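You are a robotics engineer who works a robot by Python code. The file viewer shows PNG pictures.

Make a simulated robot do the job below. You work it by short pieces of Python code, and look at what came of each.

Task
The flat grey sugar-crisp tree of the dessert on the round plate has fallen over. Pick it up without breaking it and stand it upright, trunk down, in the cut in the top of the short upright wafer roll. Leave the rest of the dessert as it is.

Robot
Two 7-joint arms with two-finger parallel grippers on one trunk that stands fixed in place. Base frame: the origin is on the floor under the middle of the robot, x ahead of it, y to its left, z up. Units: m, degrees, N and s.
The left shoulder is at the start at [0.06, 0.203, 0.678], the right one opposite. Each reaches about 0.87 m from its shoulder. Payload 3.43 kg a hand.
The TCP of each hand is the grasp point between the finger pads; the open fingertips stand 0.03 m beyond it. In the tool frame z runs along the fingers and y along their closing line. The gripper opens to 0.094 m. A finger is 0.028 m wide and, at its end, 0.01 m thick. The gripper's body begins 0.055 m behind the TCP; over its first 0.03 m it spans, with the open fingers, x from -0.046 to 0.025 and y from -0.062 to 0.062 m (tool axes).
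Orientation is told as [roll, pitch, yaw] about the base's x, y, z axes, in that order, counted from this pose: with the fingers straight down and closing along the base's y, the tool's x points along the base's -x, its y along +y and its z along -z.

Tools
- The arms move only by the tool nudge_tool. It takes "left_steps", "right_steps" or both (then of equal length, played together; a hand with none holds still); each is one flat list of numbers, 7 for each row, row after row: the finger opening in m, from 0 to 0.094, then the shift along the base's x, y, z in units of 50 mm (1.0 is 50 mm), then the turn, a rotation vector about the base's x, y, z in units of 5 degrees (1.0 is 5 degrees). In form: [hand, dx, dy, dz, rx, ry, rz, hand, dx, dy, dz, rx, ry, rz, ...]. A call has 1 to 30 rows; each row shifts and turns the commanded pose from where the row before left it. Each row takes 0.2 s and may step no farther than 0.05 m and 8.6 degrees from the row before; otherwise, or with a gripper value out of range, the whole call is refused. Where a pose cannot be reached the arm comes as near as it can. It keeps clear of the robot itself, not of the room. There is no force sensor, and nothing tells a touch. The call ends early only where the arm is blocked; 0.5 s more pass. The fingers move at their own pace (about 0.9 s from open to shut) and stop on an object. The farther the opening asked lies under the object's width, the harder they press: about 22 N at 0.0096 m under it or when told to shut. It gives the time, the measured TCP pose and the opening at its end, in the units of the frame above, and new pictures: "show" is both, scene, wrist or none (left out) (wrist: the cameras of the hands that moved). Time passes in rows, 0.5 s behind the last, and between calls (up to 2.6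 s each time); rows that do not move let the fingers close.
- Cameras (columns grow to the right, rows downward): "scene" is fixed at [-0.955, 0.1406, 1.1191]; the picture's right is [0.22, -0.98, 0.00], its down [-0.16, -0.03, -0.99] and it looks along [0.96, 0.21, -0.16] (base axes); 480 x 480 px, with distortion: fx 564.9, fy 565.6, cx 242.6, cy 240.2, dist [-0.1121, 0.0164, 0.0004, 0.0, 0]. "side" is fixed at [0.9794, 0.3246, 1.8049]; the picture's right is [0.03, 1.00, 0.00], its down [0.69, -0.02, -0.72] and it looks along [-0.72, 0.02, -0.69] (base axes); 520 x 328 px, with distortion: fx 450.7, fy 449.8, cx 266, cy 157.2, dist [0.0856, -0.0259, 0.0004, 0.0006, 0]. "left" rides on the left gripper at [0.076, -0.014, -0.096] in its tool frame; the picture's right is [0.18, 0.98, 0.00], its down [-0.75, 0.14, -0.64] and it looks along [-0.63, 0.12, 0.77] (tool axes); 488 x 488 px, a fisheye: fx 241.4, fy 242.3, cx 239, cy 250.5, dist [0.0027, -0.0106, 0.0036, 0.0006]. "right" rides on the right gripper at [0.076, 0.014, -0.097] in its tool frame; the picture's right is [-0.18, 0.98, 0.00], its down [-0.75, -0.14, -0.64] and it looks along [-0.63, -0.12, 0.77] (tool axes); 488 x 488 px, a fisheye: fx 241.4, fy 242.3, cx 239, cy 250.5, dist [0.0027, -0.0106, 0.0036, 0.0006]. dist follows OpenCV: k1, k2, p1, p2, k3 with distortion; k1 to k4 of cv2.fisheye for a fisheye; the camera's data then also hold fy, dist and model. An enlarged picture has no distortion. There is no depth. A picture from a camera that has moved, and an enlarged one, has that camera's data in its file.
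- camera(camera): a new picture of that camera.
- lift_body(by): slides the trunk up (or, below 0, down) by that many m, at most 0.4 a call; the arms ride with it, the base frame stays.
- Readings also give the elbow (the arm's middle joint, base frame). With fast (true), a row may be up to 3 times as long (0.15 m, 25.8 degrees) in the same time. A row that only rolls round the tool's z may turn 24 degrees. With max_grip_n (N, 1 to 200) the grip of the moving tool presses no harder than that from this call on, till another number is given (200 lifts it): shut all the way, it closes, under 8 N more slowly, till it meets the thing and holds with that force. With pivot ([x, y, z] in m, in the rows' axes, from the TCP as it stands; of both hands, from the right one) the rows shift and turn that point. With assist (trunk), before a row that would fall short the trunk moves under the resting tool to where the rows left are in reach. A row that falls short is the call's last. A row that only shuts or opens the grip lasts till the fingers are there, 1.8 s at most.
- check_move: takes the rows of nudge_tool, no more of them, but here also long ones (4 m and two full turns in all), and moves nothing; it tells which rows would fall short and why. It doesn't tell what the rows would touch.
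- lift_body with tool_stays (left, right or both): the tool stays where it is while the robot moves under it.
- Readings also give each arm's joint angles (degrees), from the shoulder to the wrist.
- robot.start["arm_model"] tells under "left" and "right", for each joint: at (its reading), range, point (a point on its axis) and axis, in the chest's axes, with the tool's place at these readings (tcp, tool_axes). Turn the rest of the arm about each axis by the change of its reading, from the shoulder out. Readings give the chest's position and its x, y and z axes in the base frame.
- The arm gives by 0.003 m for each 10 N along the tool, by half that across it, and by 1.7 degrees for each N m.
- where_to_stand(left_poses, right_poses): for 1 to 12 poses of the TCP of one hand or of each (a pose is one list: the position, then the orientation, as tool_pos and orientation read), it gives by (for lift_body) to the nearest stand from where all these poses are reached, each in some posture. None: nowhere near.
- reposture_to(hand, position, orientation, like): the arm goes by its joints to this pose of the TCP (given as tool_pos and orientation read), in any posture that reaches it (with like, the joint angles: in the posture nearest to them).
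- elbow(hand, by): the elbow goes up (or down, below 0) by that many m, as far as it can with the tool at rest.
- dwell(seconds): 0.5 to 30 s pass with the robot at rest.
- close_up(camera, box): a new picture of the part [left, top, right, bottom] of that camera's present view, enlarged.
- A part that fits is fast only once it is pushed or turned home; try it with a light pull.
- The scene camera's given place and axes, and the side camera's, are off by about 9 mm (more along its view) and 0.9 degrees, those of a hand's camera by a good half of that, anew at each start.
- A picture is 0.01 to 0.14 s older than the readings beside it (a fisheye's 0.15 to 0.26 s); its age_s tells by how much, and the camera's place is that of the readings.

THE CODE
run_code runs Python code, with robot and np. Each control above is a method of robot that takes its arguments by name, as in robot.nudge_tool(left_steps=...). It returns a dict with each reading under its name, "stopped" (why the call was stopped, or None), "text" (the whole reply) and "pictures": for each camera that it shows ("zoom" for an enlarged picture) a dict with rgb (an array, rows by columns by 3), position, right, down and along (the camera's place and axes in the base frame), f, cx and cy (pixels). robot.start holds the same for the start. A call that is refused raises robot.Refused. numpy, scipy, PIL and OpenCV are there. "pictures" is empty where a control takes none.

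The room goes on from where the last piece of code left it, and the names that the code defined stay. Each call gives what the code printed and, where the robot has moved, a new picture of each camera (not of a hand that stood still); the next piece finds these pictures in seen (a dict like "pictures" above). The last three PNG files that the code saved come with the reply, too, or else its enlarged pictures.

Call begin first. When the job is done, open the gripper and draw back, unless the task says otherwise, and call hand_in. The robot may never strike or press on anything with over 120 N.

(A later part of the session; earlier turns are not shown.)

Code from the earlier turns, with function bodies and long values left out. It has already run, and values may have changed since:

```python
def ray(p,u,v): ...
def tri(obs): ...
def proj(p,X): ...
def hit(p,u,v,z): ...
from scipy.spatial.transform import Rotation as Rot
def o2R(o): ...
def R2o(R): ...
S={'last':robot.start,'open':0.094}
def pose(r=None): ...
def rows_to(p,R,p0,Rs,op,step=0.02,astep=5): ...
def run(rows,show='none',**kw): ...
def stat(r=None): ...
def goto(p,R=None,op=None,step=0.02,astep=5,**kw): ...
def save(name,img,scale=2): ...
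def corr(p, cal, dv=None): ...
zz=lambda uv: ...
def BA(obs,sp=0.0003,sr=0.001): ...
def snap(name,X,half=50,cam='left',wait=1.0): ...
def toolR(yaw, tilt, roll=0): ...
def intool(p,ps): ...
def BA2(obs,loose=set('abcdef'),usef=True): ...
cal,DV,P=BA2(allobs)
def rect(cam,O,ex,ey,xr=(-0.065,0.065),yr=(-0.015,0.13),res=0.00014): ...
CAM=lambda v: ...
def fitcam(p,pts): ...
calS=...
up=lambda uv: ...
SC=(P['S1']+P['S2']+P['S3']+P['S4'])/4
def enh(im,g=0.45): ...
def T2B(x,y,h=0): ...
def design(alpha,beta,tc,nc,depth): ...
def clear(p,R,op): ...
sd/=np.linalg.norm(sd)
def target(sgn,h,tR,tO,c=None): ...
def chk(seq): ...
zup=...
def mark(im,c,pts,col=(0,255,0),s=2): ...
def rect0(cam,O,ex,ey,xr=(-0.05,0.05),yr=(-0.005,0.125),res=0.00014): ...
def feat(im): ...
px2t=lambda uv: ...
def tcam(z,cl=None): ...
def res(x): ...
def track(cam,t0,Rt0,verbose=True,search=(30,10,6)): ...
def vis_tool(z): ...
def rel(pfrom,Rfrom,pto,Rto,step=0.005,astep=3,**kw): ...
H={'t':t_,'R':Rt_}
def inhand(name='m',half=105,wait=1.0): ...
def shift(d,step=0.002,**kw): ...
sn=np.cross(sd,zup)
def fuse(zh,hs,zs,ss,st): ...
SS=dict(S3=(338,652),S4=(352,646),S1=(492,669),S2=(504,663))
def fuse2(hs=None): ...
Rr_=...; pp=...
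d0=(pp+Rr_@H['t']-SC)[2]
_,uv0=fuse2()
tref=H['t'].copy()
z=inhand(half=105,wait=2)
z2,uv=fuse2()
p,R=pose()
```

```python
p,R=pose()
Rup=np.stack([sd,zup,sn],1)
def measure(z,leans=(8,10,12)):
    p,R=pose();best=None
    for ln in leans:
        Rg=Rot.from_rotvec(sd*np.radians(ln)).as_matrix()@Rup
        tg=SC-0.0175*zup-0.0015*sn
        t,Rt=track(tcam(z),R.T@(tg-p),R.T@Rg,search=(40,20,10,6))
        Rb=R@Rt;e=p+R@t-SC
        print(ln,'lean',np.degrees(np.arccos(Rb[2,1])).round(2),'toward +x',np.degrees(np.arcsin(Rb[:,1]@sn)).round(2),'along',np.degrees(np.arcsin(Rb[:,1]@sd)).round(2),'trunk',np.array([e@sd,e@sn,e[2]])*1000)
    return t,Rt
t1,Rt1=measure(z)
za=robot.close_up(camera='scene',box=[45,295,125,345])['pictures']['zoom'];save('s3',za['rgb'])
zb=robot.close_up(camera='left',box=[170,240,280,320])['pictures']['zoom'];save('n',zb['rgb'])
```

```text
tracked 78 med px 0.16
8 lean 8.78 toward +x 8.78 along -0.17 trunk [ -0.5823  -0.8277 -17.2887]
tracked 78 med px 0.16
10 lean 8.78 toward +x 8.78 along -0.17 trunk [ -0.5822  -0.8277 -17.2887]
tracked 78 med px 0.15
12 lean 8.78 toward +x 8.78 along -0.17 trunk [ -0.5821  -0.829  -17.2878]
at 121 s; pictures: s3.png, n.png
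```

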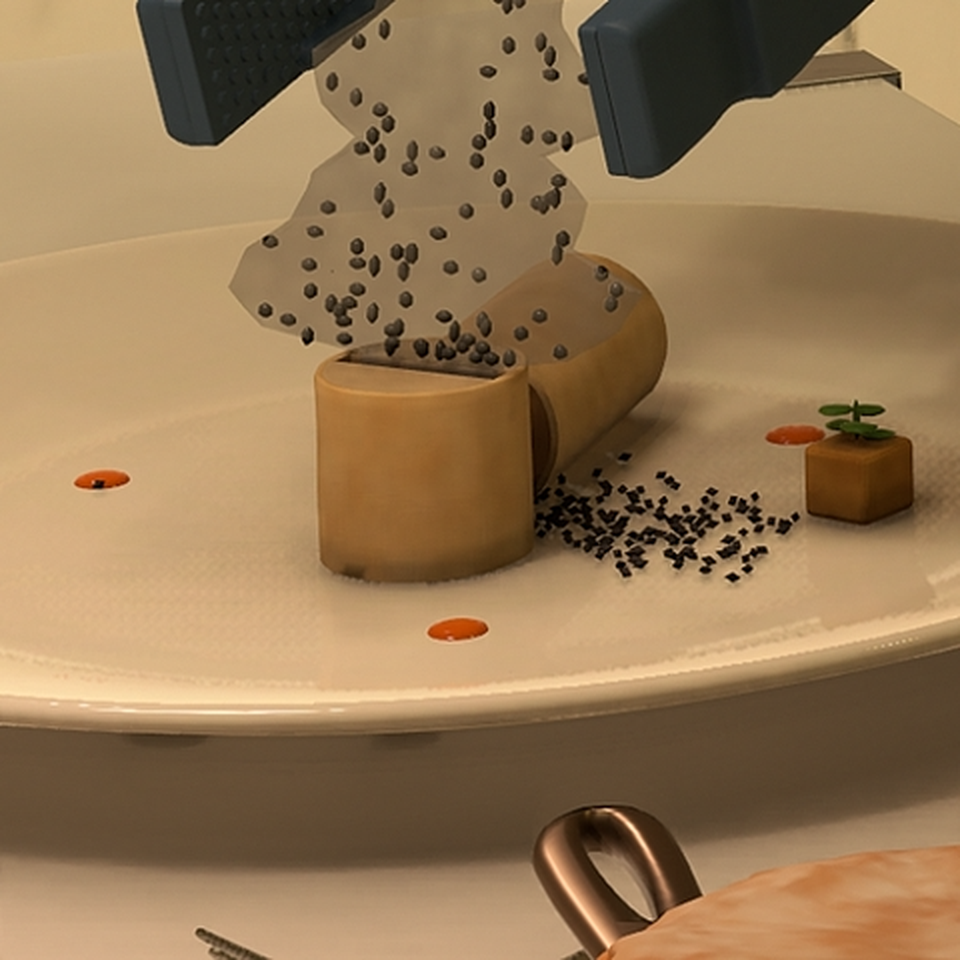

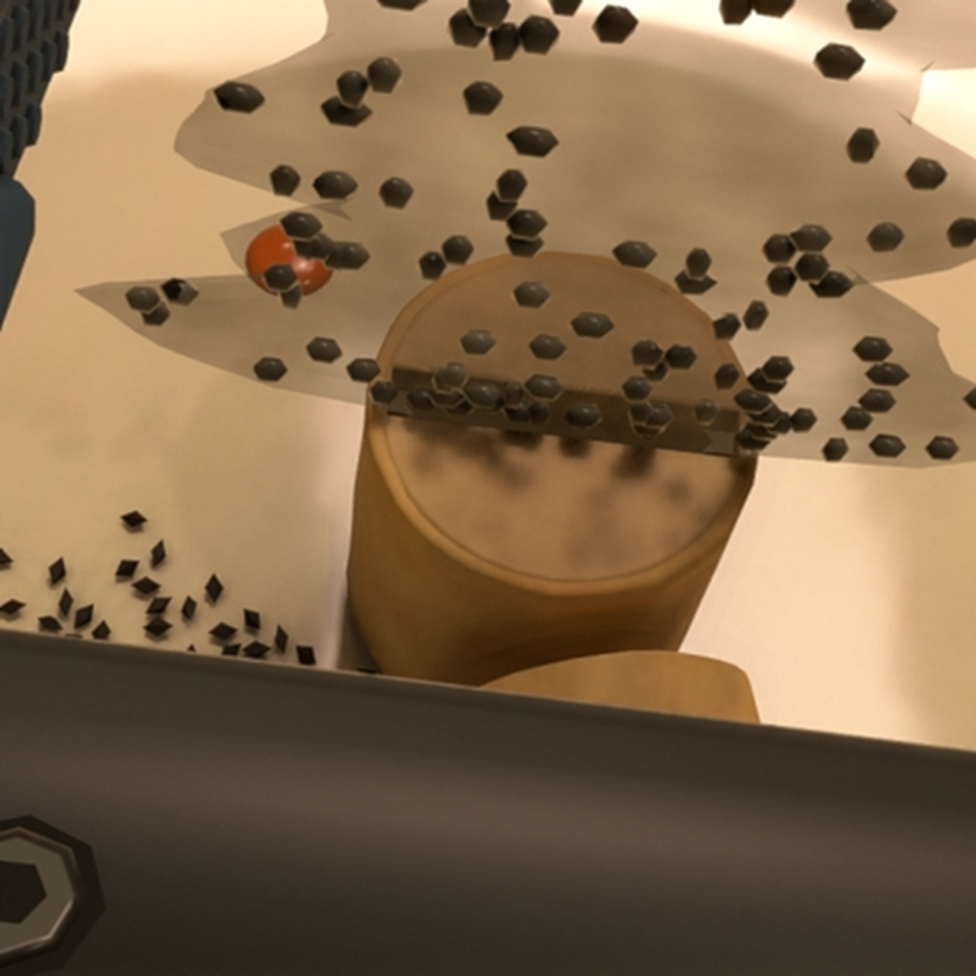

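```python
S['open']=0.094
run([[0.094,0,0,0,0,0,0]])
p,R=pose()
back=-0.07*R[:,2]
chk([(p+back,R),(p+back+np.array([0.01,0,0.04]),R)])
shift(back,0.005);stat()
z=snap('m',SC+[0,0,0.045],80);t1,Rt1=measure(z,(9,))
shift([0.01,0,0.04],0.008);stat()
S['last']=robot.dwell(seconds=10)
z=snap('m',SC+[0,0,0.045],70);t1,Rt1=measure(z,(9,));save('m',z['rgb'])
z2=robot.close_up(camera='scene',box=[45,255,125,335])['pictures']['zoom'];save('s2',z2['rgb'])
z3=robot.close_up(camera='side',box=[330,150,420,230])['pictures']['zoom'];save('s3',z3['rgb'])
```

```text
every row is in reach
t 125.1 pos [0.12, 0.6769, 0.8698] ori [-6.5, 74.5, -11.4] open 0.0937 q [32.8, 14.9, -27.6, 71.0, -71.4, 112.0, -72.1] elb [0.1533, 0.3868, 0.9552] chest [0.0022, 0.002, 0.6778]
tracked 83 med px 0.09
9 lean 8.77 toward +x 8.77 along -0.16 trunk [ -1.2525  -1.5969 -17.2577]
t 127.7 pos [0.1314, 0.6772, 0.91] ori [-6.5, 74.5, -11.4] open 0.0937 q [31.6, 16.2, -28.0, 62.2, -74.1, 115.3, -80.0] elb [0.1607, 0.3875, 0.9515] chest [0.0022, 0.002, 0.6778]
tracked 82 med px 0.11
9 lean 8.72 toward +x 8.72 along -0.16 trunk [ -0.6722  -1.0451 -18.1675]
at 139 s; pictures: scene, left, side, m.png, s2.png, s3.png
```

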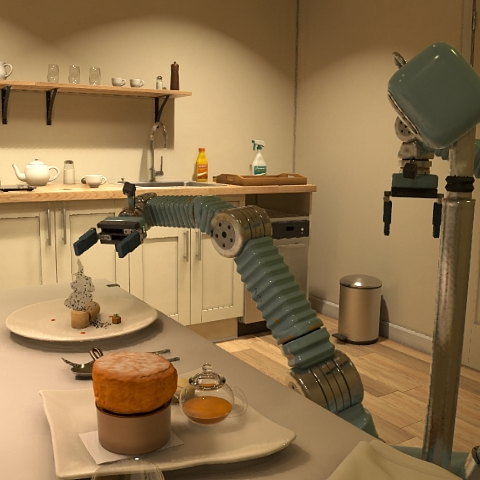

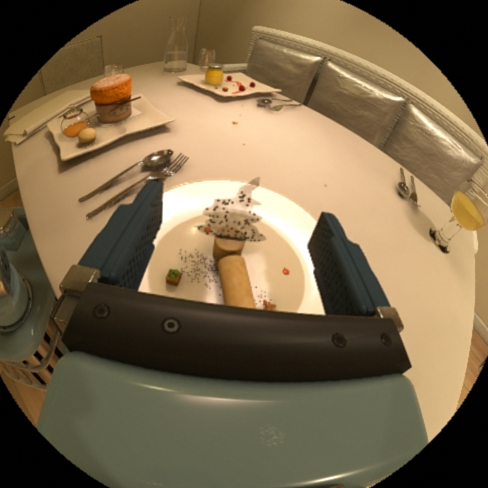

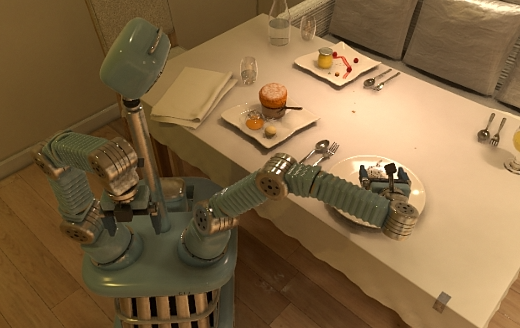

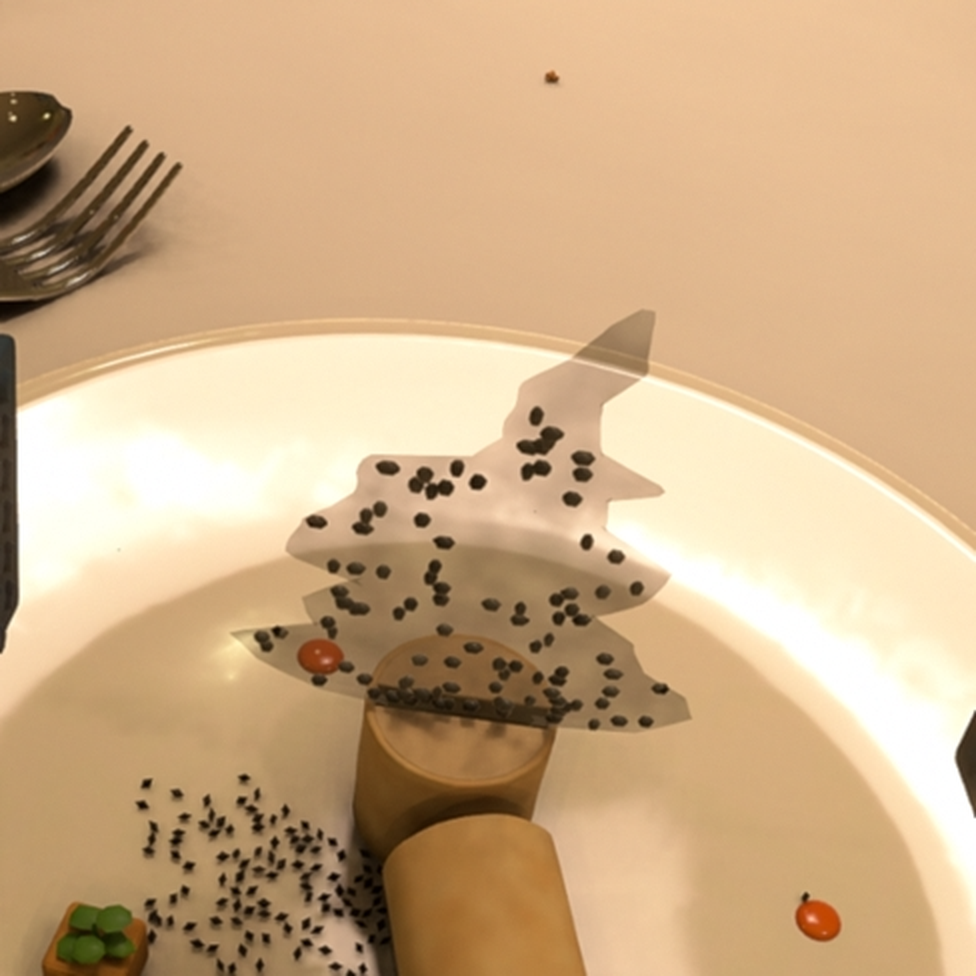

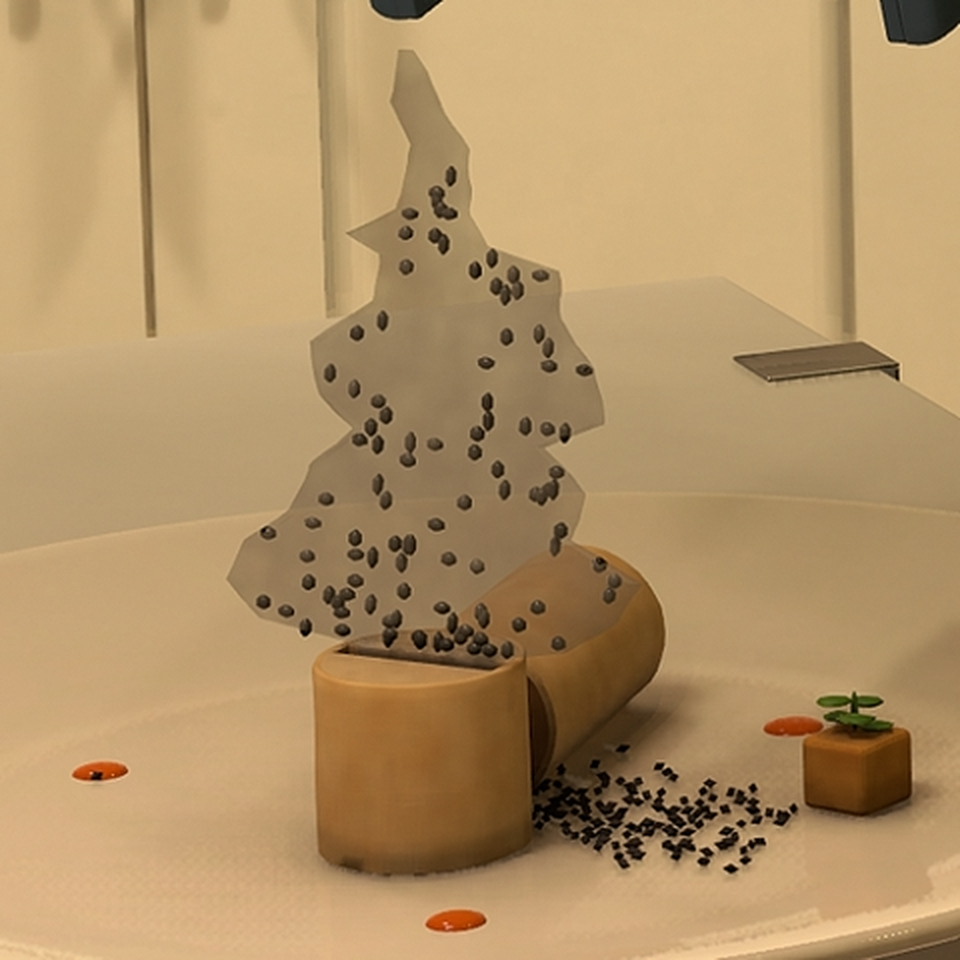

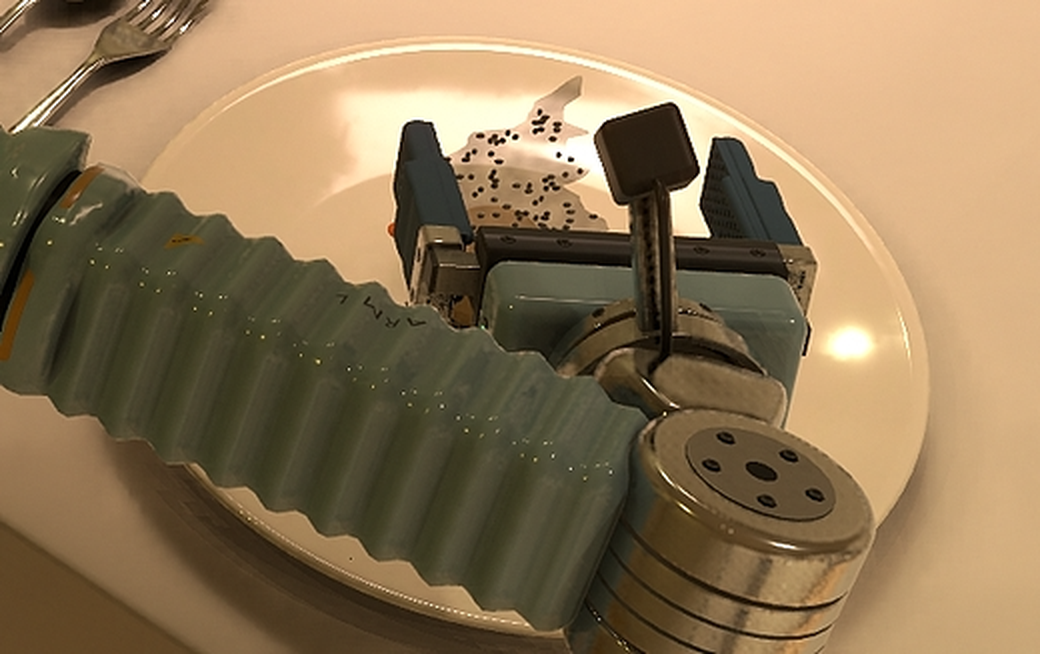

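```python
p,R=pose()
seq=[(np.array([0.14,0.66,0.93]),o2R([0,50,-9])),(np.array([0.14,0.60,0.96]),o2R([0,20,-9])),(np.array([0.13,0.55,0.96]),o2R([0,0,0]))]
chk(seq)
for q,Rq in seq: goto(q,Rq,step=0.012,astep=4)
z=snap('fin',[0.065,0.68,0.77],60)
cf=corr(z,cal)
ims=[rect(c,np.array([0.055,0.68,0.758]),np.array([0,1.,0]),np.array([-1.,0,0]),xr=(-0.08,0.10),yr=(-0.08,0.07),res=0.0002) for c in (CAM('b2'),cf)]
save('before',ims[0],1);save('after',ims[1],1)
z2=robot.close_up(camera='scene',box=[35,245,135,345])['pictures']['zoom'];save('s2',z2['rgb'])
```

```text
every row is in reach
t 140.5 pos [0.1388, 0.6593, 0.9319] ori [-0.1, 50.0, -9.3] open 0.0937 q [31.7, 10.5, -24.0, 52.6, -58.2, 115.3, -83.4] elb [0.1338, 0.3734, 0.9685] chest [0.0021, 0.0019, 0.6778]
t 142.5 pos [0.142, 0.6012, 0.9607] ori [-0.2, 20.3, -8.7] open 0.0937 q [-24.2, 10.5, -101.7, 48.4, -16.2, 115.5, -90.5] elb [0.122, 0.3284, 0.9961] chest [0.0009, 0.0016, 0.6769]
t 144.3 pos [0.1289, 0.5524, 0.9583] ori [0.1, -0.4, -0.1] open 0.0937 q [-40.3, 20.9, -147.1, 62.9, 18.9, 113.8, -95.9] elb [0.1466, 0.275, 1.0016] chest [0.0008, 0.0015, 0.6769]
at 145 s; pictures: scene, left, side, before.png, after.png, s2.png
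```

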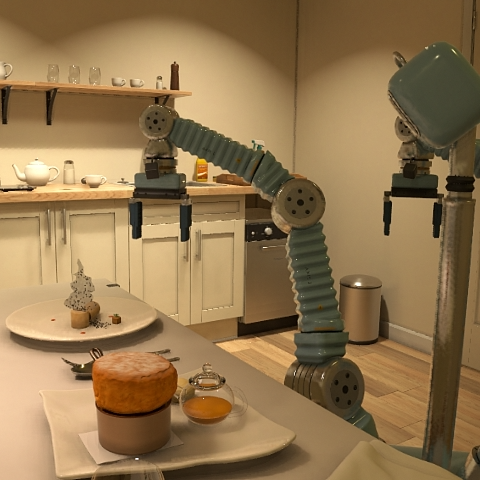

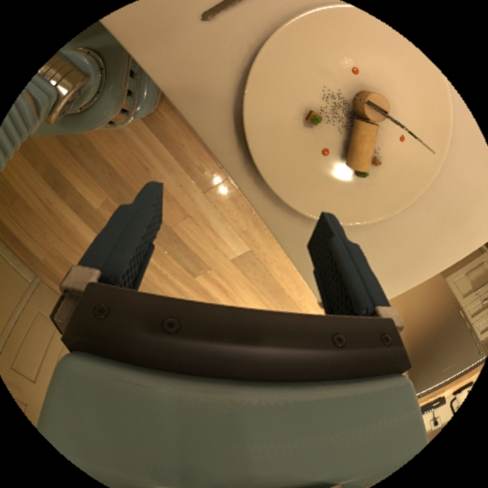

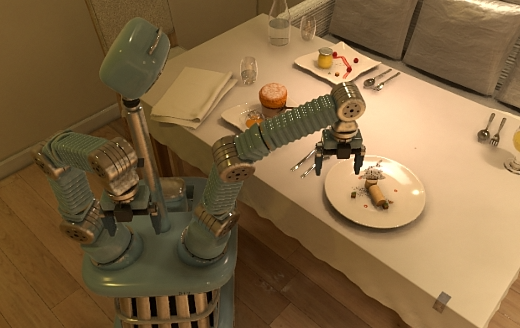

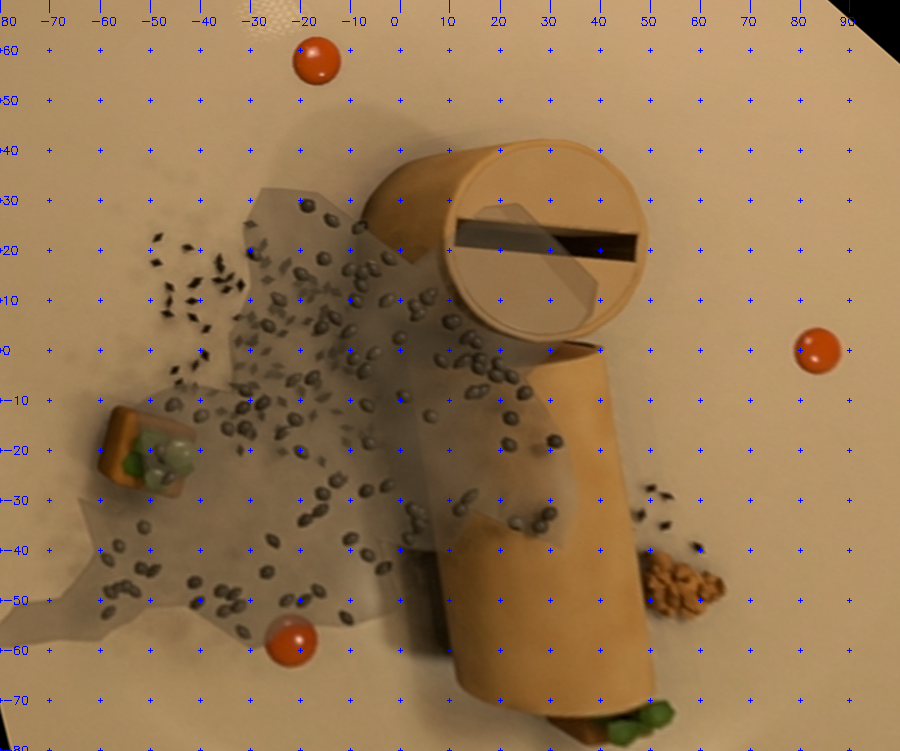

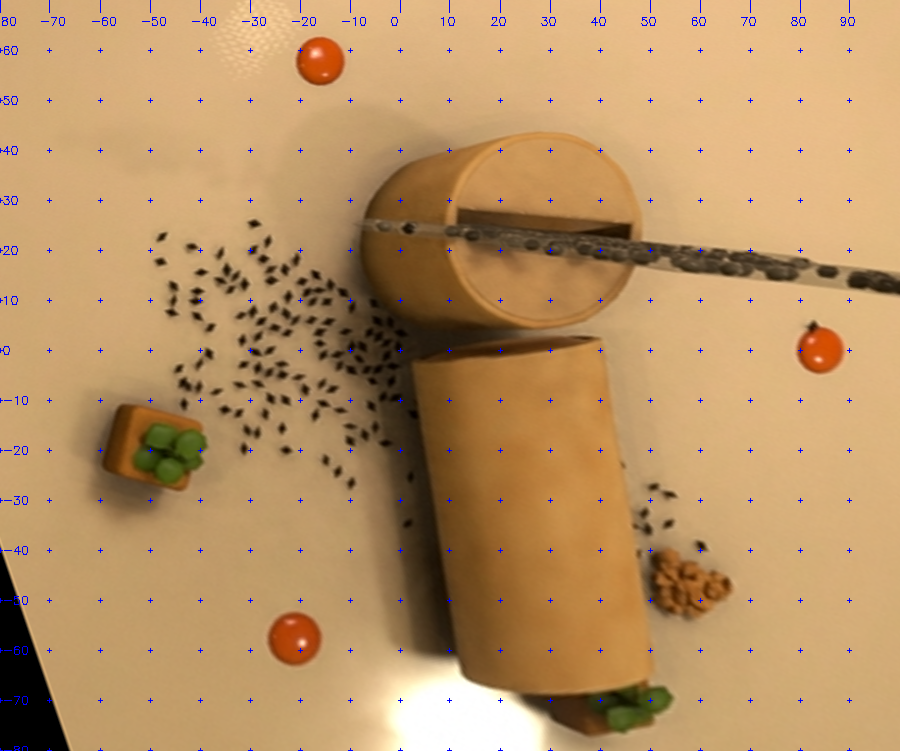

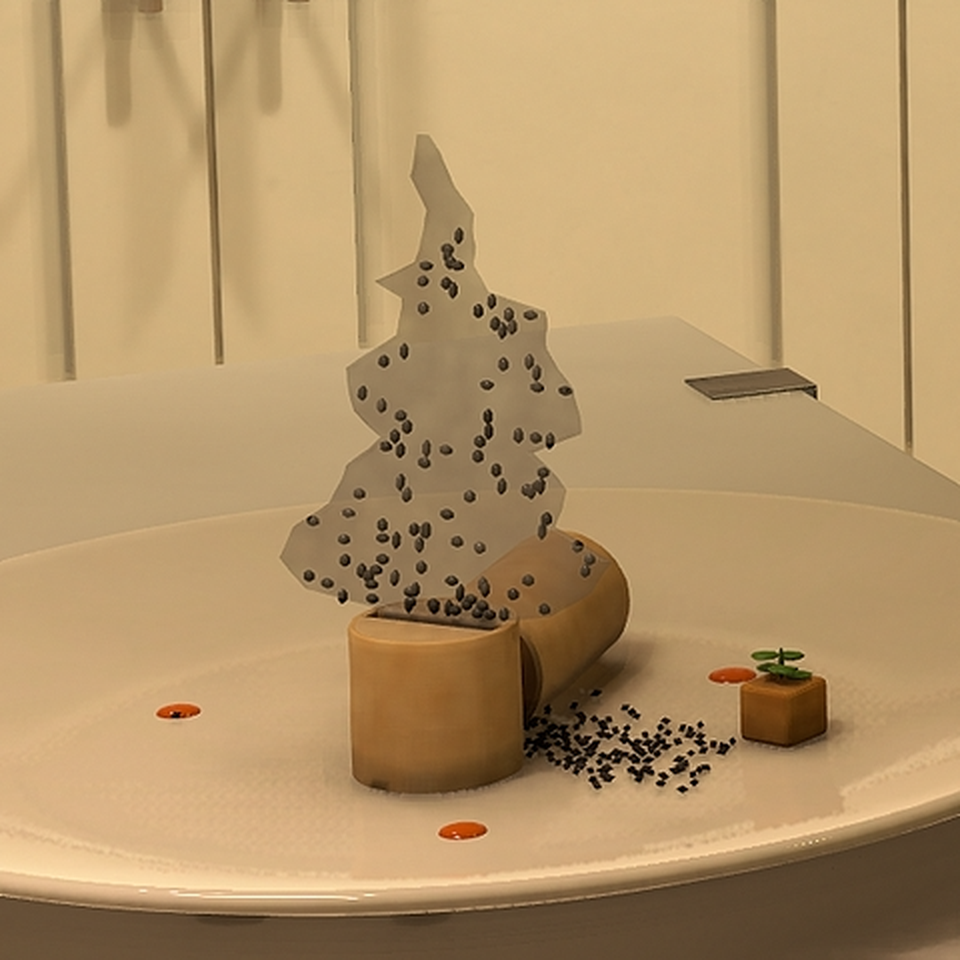

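Request:
hand_in()

```text
Handed in.
```

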